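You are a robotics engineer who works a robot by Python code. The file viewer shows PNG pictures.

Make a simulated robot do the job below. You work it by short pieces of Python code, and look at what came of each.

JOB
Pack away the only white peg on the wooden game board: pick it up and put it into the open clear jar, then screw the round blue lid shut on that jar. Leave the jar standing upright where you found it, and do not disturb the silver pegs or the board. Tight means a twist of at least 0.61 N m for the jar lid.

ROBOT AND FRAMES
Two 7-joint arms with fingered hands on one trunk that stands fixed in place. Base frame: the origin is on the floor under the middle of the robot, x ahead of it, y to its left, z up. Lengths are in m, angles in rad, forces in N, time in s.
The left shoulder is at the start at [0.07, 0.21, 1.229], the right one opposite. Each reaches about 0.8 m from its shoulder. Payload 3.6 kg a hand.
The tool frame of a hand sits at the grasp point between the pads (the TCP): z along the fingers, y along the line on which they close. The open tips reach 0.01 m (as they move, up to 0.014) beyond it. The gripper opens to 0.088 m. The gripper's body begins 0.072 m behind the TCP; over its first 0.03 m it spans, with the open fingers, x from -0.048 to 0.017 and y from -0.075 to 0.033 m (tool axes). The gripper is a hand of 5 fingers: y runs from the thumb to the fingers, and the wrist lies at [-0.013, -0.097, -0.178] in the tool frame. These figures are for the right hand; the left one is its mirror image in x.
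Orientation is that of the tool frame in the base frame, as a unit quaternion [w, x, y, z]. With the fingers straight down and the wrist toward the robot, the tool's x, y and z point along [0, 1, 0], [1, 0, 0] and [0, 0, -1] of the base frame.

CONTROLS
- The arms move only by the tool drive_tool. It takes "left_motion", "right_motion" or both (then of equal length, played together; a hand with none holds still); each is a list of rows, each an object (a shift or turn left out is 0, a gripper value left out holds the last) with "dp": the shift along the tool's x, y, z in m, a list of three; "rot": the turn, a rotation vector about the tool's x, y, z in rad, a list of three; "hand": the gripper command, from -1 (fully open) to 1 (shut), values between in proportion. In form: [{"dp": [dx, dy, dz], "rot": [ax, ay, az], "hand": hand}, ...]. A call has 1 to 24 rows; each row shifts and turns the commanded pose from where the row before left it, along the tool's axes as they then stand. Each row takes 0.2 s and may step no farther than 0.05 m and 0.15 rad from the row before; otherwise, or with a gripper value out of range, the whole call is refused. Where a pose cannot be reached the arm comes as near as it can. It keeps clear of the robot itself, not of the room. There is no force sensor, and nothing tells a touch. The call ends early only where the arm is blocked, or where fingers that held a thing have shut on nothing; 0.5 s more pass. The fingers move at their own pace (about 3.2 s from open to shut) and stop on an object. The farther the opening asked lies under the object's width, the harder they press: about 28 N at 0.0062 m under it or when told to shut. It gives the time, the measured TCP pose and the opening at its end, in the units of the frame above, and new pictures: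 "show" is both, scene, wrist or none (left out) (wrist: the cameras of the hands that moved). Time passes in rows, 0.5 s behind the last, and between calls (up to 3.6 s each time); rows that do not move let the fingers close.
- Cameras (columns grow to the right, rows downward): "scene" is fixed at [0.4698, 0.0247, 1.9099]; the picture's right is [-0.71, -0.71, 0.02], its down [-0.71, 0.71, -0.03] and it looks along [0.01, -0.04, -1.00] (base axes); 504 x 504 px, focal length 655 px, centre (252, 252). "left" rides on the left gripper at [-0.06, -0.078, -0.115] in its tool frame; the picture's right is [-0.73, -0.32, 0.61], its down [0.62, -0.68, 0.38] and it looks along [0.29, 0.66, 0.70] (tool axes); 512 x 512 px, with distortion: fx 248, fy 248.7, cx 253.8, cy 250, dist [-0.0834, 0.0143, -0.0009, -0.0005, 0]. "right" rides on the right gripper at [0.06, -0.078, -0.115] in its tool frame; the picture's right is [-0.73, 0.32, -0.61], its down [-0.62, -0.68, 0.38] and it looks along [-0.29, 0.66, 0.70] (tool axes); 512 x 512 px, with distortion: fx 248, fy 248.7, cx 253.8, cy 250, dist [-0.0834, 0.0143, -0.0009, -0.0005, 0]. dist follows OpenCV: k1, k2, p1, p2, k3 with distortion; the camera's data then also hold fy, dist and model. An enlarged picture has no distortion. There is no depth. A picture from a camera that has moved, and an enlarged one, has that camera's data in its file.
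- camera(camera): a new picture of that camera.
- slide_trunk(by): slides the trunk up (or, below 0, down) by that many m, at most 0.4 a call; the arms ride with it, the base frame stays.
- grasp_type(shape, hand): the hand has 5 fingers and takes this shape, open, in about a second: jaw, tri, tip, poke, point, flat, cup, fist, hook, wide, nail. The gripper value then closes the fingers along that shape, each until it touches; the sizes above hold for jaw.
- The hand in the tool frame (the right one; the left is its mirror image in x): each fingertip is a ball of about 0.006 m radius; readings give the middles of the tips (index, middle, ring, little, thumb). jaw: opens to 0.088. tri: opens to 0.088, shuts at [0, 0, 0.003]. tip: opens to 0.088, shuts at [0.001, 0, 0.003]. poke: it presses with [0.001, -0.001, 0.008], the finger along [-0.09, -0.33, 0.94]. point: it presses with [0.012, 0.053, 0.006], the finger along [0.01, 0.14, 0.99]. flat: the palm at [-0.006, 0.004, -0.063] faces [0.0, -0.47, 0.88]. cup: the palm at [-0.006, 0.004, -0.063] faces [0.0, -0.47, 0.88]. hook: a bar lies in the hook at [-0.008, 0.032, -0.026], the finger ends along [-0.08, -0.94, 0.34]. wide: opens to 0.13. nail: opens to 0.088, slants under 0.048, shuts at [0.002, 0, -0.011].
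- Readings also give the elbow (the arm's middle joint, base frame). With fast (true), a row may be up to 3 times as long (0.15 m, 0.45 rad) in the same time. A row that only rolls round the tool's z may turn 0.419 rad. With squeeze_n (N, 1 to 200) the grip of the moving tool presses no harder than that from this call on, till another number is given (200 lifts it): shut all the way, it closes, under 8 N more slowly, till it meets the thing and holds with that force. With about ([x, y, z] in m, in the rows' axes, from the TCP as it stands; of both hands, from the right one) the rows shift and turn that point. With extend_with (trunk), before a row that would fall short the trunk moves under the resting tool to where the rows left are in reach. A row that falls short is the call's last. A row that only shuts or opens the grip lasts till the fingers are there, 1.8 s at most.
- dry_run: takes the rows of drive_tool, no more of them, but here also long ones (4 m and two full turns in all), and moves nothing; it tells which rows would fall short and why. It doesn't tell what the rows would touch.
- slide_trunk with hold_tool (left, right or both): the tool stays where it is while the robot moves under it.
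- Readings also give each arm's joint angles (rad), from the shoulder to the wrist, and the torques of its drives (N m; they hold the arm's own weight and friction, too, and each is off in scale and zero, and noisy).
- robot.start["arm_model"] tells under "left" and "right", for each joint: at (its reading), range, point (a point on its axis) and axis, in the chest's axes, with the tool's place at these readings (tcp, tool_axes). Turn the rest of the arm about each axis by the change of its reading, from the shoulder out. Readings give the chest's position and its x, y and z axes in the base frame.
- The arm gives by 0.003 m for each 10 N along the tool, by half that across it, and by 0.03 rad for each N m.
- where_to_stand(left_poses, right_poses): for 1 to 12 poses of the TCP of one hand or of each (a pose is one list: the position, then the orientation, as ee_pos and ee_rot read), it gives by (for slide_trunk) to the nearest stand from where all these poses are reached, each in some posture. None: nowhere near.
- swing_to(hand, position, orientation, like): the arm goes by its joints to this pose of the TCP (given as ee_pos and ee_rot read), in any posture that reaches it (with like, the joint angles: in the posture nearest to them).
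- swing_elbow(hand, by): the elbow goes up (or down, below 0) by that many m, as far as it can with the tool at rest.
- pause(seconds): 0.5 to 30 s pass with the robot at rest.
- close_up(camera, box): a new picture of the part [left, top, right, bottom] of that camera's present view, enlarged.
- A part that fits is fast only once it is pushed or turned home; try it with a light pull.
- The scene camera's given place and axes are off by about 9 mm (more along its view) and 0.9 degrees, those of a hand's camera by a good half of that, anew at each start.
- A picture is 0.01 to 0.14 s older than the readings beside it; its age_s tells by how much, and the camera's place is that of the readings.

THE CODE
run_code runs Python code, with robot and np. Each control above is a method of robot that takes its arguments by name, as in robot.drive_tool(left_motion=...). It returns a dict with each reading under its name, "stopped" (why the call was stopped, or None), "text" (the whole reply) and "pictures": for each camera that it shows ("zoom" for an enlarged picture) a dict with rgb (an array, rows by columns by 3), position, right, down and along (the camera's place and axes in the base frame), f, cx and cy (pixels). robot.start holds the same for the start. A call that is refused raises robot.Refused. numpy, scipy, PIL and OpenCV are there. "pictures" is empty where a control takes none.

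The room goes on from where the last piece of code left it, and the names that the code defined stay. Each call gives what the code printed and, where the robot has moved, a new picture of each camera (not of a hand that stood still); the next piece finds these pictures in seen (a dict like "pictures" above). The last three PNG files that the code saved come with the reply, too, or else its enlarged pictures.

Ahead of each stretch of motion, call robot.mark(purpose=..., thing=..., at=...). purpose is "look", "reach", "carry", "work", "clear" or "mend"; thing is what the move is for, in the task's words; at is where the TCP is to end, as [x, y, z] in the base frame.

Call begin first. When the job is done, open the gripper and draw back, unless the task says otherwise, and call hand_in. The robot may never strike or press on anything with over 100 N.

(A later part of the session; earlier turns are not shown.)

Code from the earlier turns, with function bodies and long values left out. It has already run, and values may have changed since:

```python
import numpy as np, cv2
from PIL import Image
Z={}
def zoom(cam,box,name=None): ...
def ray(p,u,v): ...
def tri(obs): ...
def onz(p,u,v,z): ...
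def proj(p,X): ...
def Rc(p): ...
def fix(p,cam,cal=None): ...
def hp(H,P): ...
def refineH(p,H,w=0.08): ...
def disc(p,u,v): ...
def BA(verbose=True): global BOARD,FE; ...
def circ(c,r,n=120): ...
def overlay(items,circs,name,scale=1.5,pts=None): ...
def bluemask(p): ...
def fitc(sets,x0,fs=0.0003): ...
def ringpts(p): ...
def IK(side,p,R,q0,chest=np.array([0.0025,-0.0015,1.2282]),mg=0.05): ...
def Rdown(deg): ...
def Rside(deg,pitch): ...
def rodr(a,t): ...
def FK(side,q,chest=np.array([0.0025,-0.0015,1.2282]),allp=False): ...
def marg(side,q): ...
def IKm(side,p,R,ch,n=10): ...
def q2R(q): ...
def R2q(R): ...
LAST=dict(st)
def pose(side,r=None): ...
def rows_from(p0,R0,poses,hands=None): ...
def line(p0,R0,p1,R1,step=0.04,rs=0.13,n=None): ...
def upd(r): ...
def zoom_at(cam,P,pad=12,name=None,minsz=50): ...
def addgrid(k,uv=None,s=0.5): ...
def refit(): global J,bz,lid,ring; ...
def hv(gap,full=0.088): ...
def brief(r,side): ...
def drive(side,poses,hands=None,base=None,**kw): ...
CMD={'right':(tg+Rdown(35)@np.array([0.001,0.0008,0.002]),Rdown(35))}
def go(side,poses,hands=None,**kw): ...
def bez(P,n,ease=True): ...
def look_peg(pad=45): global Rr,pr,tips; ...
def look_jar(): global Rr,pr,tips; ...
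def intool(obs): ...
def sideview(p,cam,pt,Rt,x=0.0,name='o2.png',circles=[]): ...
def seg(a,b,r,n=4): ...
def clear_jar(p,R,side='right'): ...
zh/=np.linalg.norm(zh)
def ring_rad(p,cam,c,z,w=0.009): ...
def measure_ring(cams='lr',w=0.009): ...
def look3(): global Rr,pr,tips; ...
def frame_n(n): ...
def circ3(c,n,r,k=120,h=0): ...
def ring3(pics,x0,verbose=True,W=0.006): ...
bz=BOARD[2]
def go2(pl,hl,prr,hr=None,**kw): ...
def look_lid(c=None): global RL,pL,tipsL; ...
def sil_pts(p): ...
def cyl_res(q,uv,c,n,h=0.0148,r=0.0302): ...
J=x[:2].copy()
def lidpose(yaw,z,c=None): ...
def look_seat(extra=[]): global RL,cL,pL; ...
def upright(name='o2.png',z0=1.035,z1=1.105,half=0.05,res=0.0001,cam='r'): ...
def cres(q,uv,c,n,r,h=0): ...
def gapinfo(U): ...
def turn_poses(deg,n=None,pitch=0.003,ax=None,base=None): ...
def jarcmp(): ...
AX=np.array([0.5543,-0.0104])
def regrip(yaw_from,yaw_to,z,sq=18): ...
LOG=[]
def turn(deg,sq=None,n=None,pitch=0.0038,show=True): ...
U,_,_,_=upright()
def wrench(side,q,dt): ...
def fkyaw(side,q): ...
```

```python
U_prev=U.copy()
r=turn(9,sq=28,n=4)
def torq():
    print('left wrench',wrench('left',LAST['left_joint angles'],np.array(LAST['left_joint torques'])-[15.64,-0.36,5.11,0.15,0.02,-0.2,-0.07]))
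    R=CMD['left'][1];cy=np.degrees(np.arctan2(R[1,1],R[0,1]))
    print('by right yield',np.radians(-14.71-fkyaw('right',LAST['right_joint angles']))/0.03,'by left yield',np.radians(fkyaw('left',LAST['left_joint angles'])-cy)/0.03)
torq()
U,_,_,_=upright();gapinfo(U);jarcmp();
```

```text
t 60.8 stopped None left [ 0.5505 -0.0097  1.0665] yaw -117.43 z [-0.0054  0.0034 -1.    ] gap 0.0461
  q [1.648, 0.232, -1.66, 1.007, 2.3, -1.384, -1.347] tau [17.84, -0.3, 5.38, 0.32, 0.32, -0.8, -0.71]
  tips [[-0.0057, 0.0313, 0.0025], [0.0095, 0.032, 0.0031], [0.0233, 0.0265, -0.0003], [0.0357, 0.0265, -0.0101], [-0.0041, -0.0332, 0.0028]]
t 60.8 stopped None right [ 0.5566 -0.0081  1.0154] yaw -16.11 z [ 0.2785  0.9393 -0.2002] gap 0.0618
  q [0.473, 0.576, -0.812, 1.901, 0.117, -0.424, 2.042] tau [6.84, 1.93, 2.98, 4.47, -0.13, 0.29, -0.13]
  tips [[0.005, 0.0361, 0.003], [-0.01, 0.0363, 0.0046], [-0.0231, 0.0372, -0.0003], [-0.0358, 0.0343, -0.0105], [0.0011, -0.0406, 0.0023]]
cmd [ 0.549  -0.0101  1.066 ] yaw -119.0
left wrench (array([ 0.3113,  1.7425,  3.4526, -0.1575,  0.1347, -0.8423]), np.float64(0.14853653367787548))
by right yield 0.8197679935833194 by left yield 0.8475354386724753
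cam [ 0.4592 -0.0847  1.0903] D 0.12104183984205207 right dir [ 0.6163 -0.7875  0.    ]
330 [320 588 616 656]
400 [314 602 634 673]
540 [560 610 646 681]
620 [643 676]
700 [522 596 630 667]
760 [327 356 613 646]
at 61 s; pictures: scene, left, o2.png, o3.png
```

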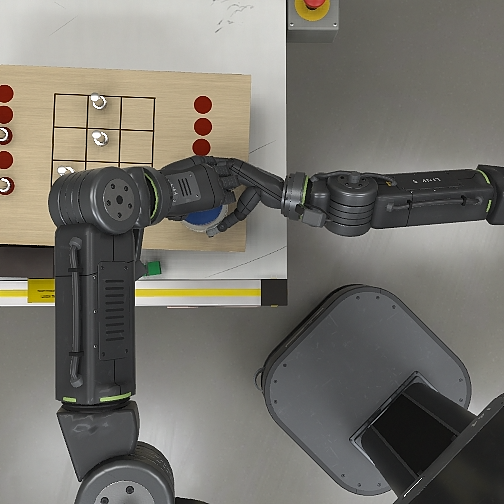

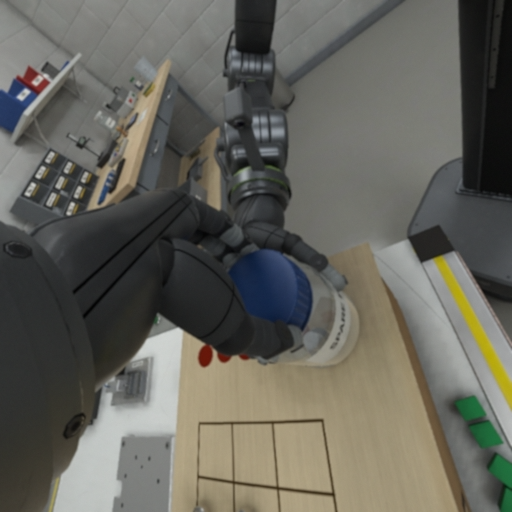

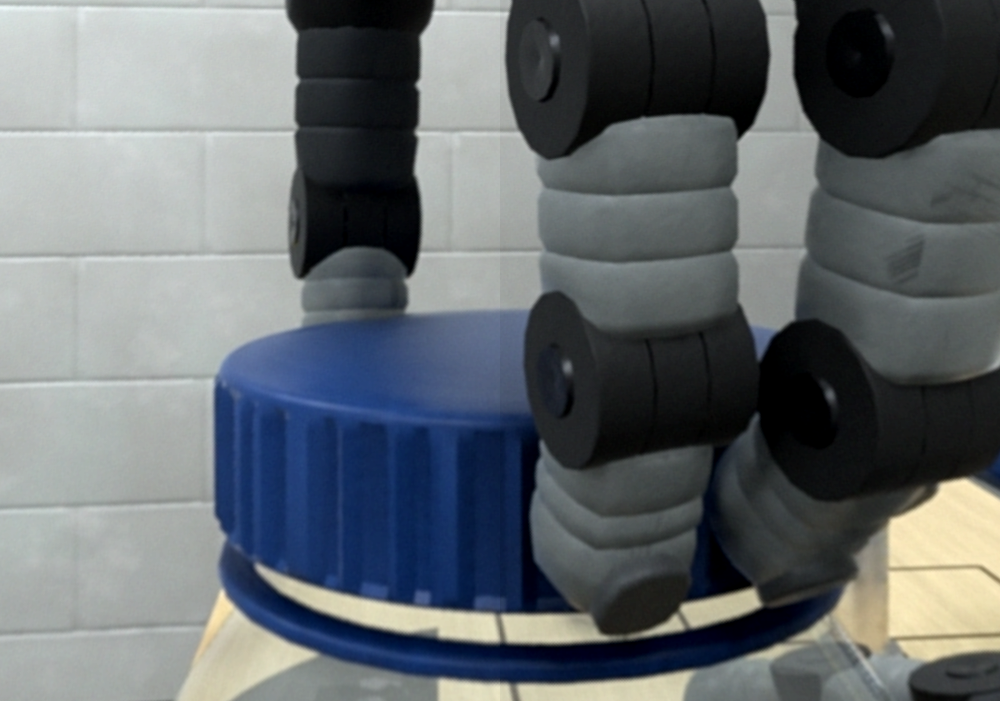

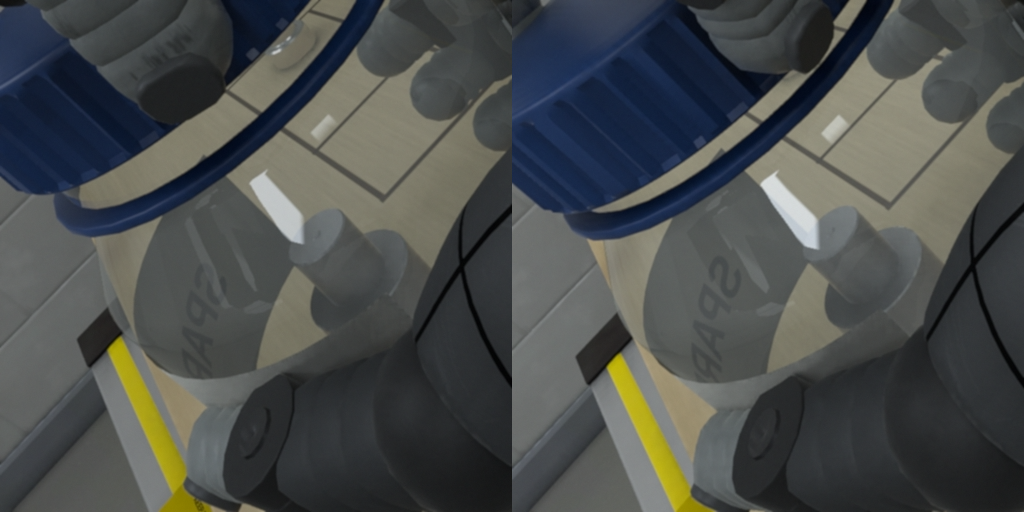

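```python
U_tight=U.copy()
p0,R0=CMD['left'];end=np.array([0.52,0.12,1.18])
P,u=bez([p0,p0+[0,0,0.07],p0+[0,0.03,0.11],end],9)
poses=[(p0,R0)]+[(a,Rdown(-119+45*t)) for a,t in zip(P,u)]
rows=rows_from(p0,R0,poses);rows[0]={'hand':hv(0.078)};rows[1]['hand']=-1
d=robot.dry_run(left_motion=rows)['text'];assert d.startswith('every'),d
robot.mark(purpose='clear',thing='round blue lid',at=end.tolist())
r=upd(robot.drive_tool(left_motion=rows));CMD['left']=poses[-1];brief(r,'left');brief(r,'right')
print('right yaw',fkyaw('right',LAST['right_joint angles']))
U,_,_,_=upright();gapinfo(U);jarcmp();look3()
```

```text
t 64.8 stopped None left [0.5183 0.1192 1.1808] yaw -74.01 z [-0.0034 -0.0045 -1.    ] gap 0.0878
  q [2.018, 0.794, -1.785, 1.637, 2.201, -1.087, -0.534] tau [13.95, -1.45, 6.69, -1.6, 0.13, 0.33, -0.03]
  tips [[-0.0052, 0.0489, 0.002], [0.0098, 0.0496, 0.0034], [0.0241, 0.0497, -0.0002], [0.0365, 0.0465, -0.0143], [0.0003, -0.0497, 0.0004]]
t 64.8 stopped None right [ 0.5555 -0.0062  1.0159] yaw -14.66 z [ 0.254   0.9464 -0.1996] gap 0.0615
  q [0.496, 0.597, -0.836, 1.887, 0.15, -0.393, 2.037] tau [7.05, 2.0, 2.38, 4.03, -0.15, 0.1, -0.22]
  tips [[0.0047, 0.036, 0.0049], [-0.01, 0.0363, 0.0046], [-0.0242, 0.0375, 0.0001], [-0.0353, 0.0353, -0.0099], [0.0011, -0.0406, 0.0023]]
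right yaw -14.780828264587514
cam [ 0.4598 -0.0849  1.0911] D 0.12066288025013656 right dir [ 0.62   -0.7846  0.    ]
330 [309 587 617 657]
400 [303 598 629 669]
540 [299 603 637 673]
620 [302 599 630 667]
700 [310 584 612 653]
760 [321 566 588 630]
at 65 s; pictures: scene, left, o2.png, o3.png, o1.png
```

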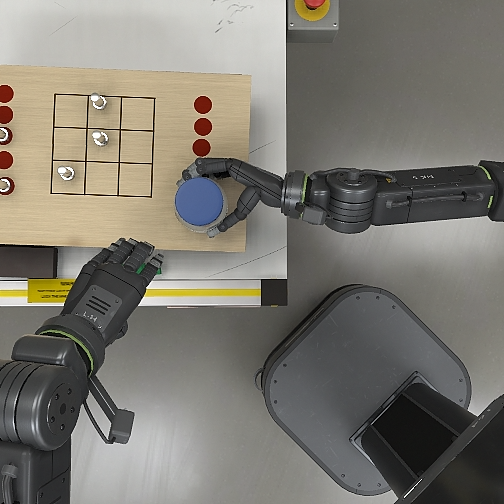

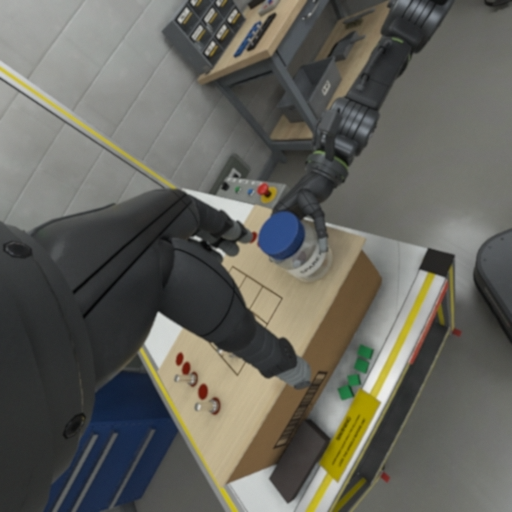

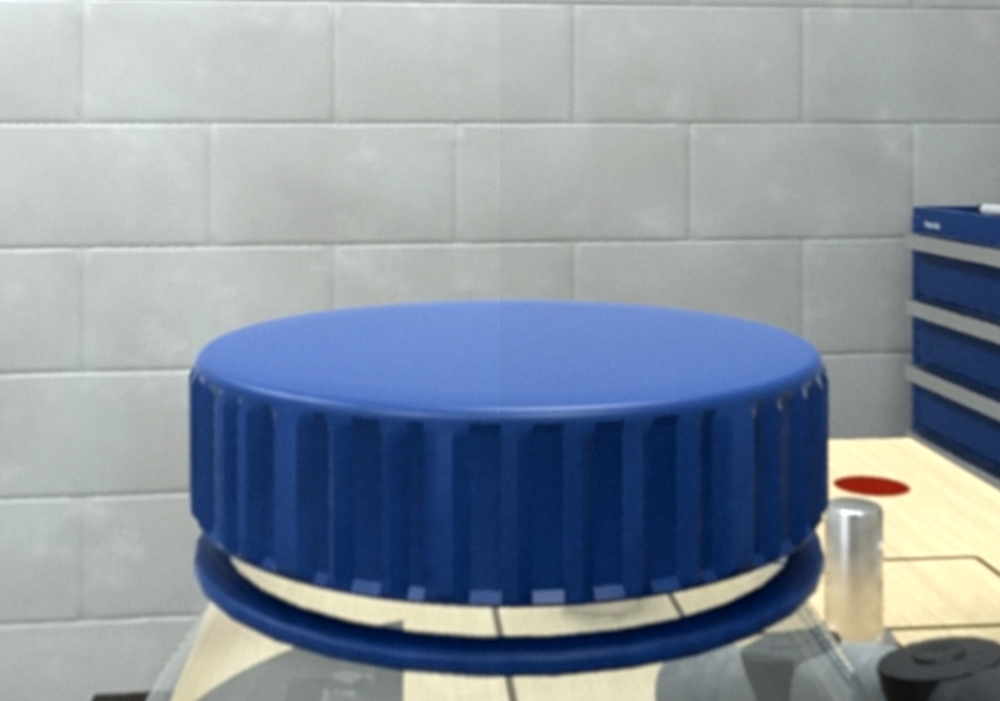

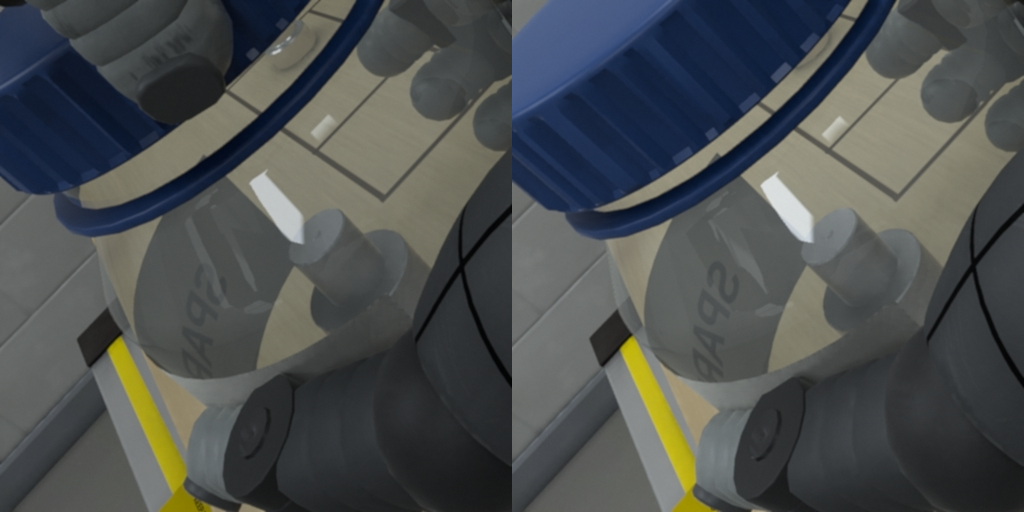

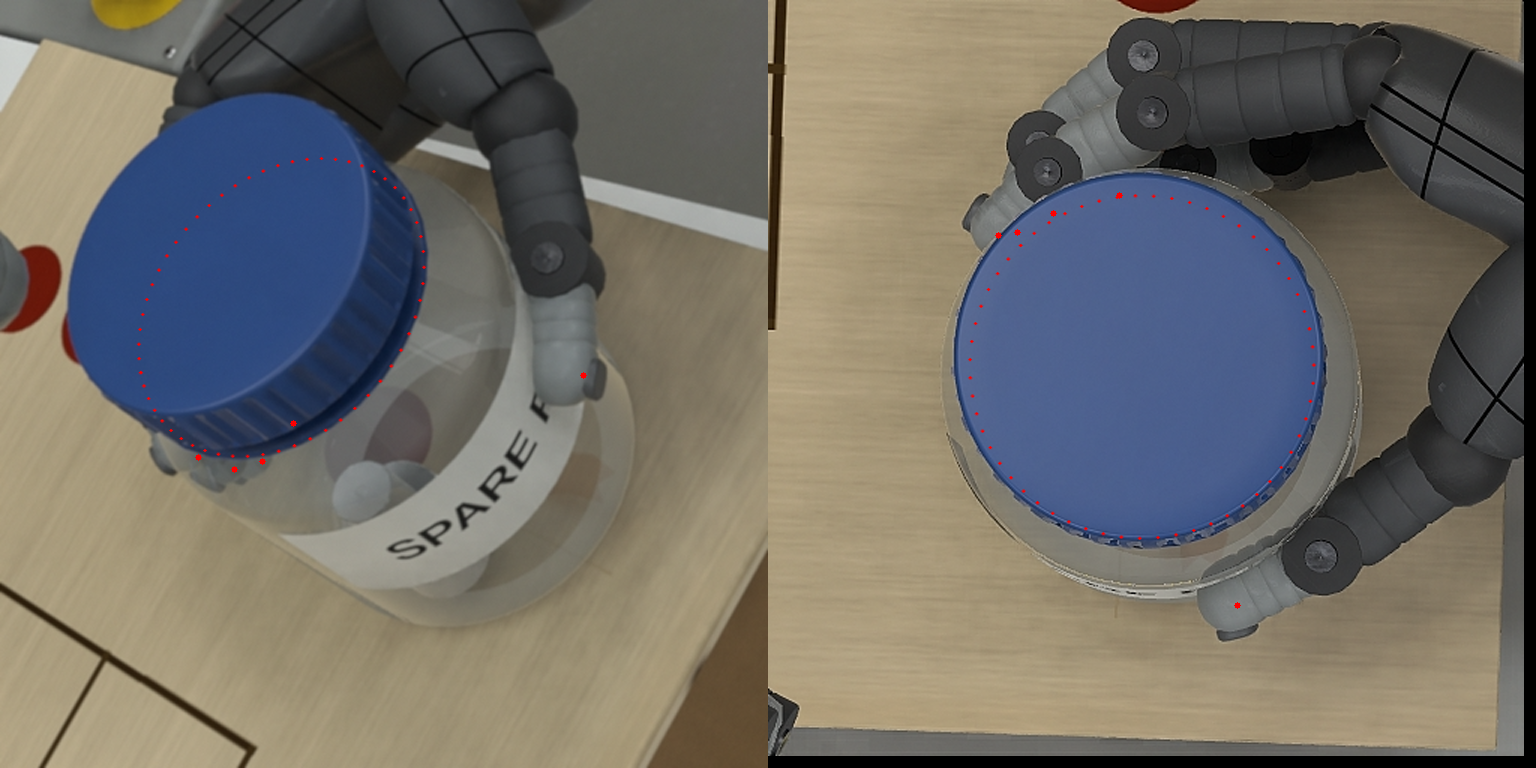

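```python
p0,R0=CMD['right'];end=p0-zh*0.13+[-0.01,0,0.07]
P,u=bez([p0,p0-zh*0.06+[0,0,0.006],p0-zh*0.10+[0,0,0.015],end],9)
poses=[(p0,R0)]+[(a,R0) for a in P]
print(np.array([clear_jar(*a) for a in poses]).T)
rows=rows_from(p0,R0,poses);rows[0]={'hand':-1}
d=robot.dry_run(right_motion=rows)['text'];assert d.startswith('every'),d
robot.mark(purpose='clear',thing='clear jar',at=end.tolist())
r=upd(robot.drive_tool(right_motion=rows));CMD['right']=poses[-1];brief(r,'right')
a=zoom('scene',[0,40,290,330]);Image.fromarray(np.hstack([Z['s_all']['rgb'],a['rgb'],cv2.absdiff(Z['s_all']['rgb'],a['rgb'])])).save('o1.png')
pts=list(circ(np.r_[J,1.072],0.036))+list(circ(np.r_[J,bz],0.036))
Image.fromarray(np.hstack([zoom_at(c,pts,pad=15)['rgb'] for c in 'lr'])).save('o2.png')
```

```text
[[-0.      0.0026  0.0077  0.0177  0.0328  0.0492  0.0653  0.0781  0.0885  0.0946]
 [ 0.0064  0.0074  0.0093  0.0127  0.0187  0.0284  0.0416  0.0558  0.0683  0.0764]]
t 69.2 stopped None right [ 0.5127 -0.133   1.0858] yaw -14.66 z [ 0.254   0.9464 -0.1996] gap 0.082
  q [0.424, 1.108, -0.679, 2.169, 0.414, -0.272, 2.124] tau [6.51, 4.97, 3.84, 3.54, -0.1, 0.55, -0.04]
  tips [[0.0051, 0.0478, 0.0033], [-0.0093, 0.0492, 0.0038], [-0.0231, 0.0504, -0.0003], [-0.0371, 0.0477, -0.0162], [0.0002, -0.0502, 0.0012]]
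at 69 s; pictures: scene, right, o1.png, o2.png
```

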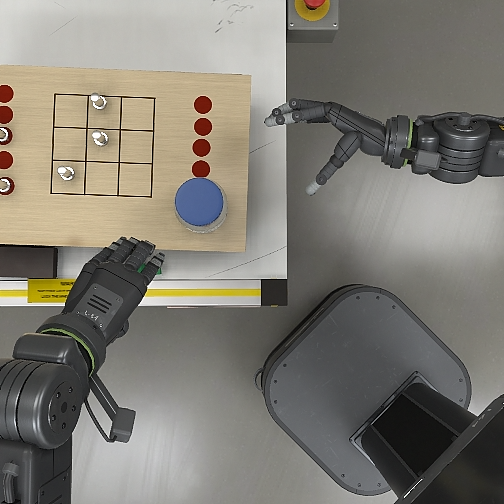

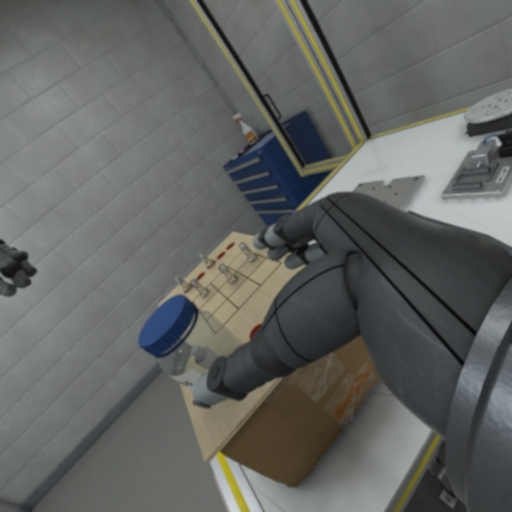

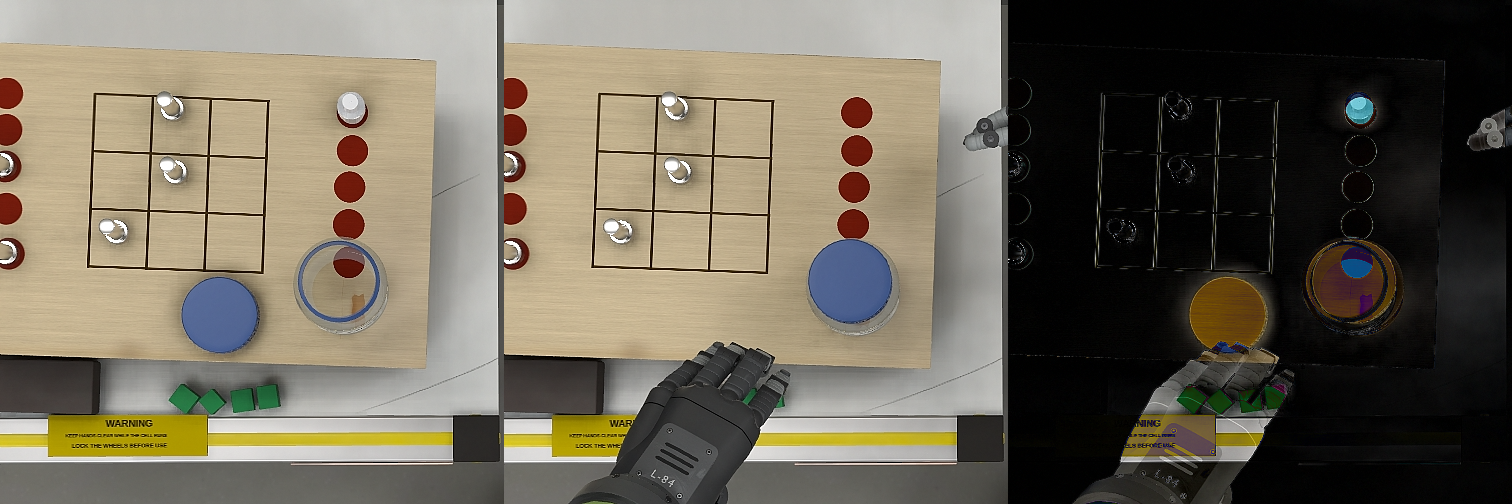

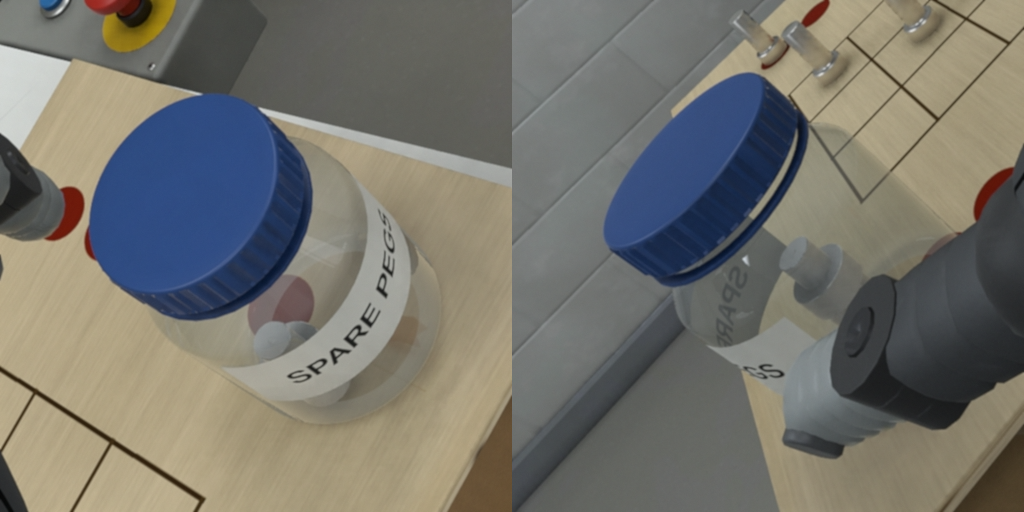

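Request:
hand_in()

```text
Handed in.
```

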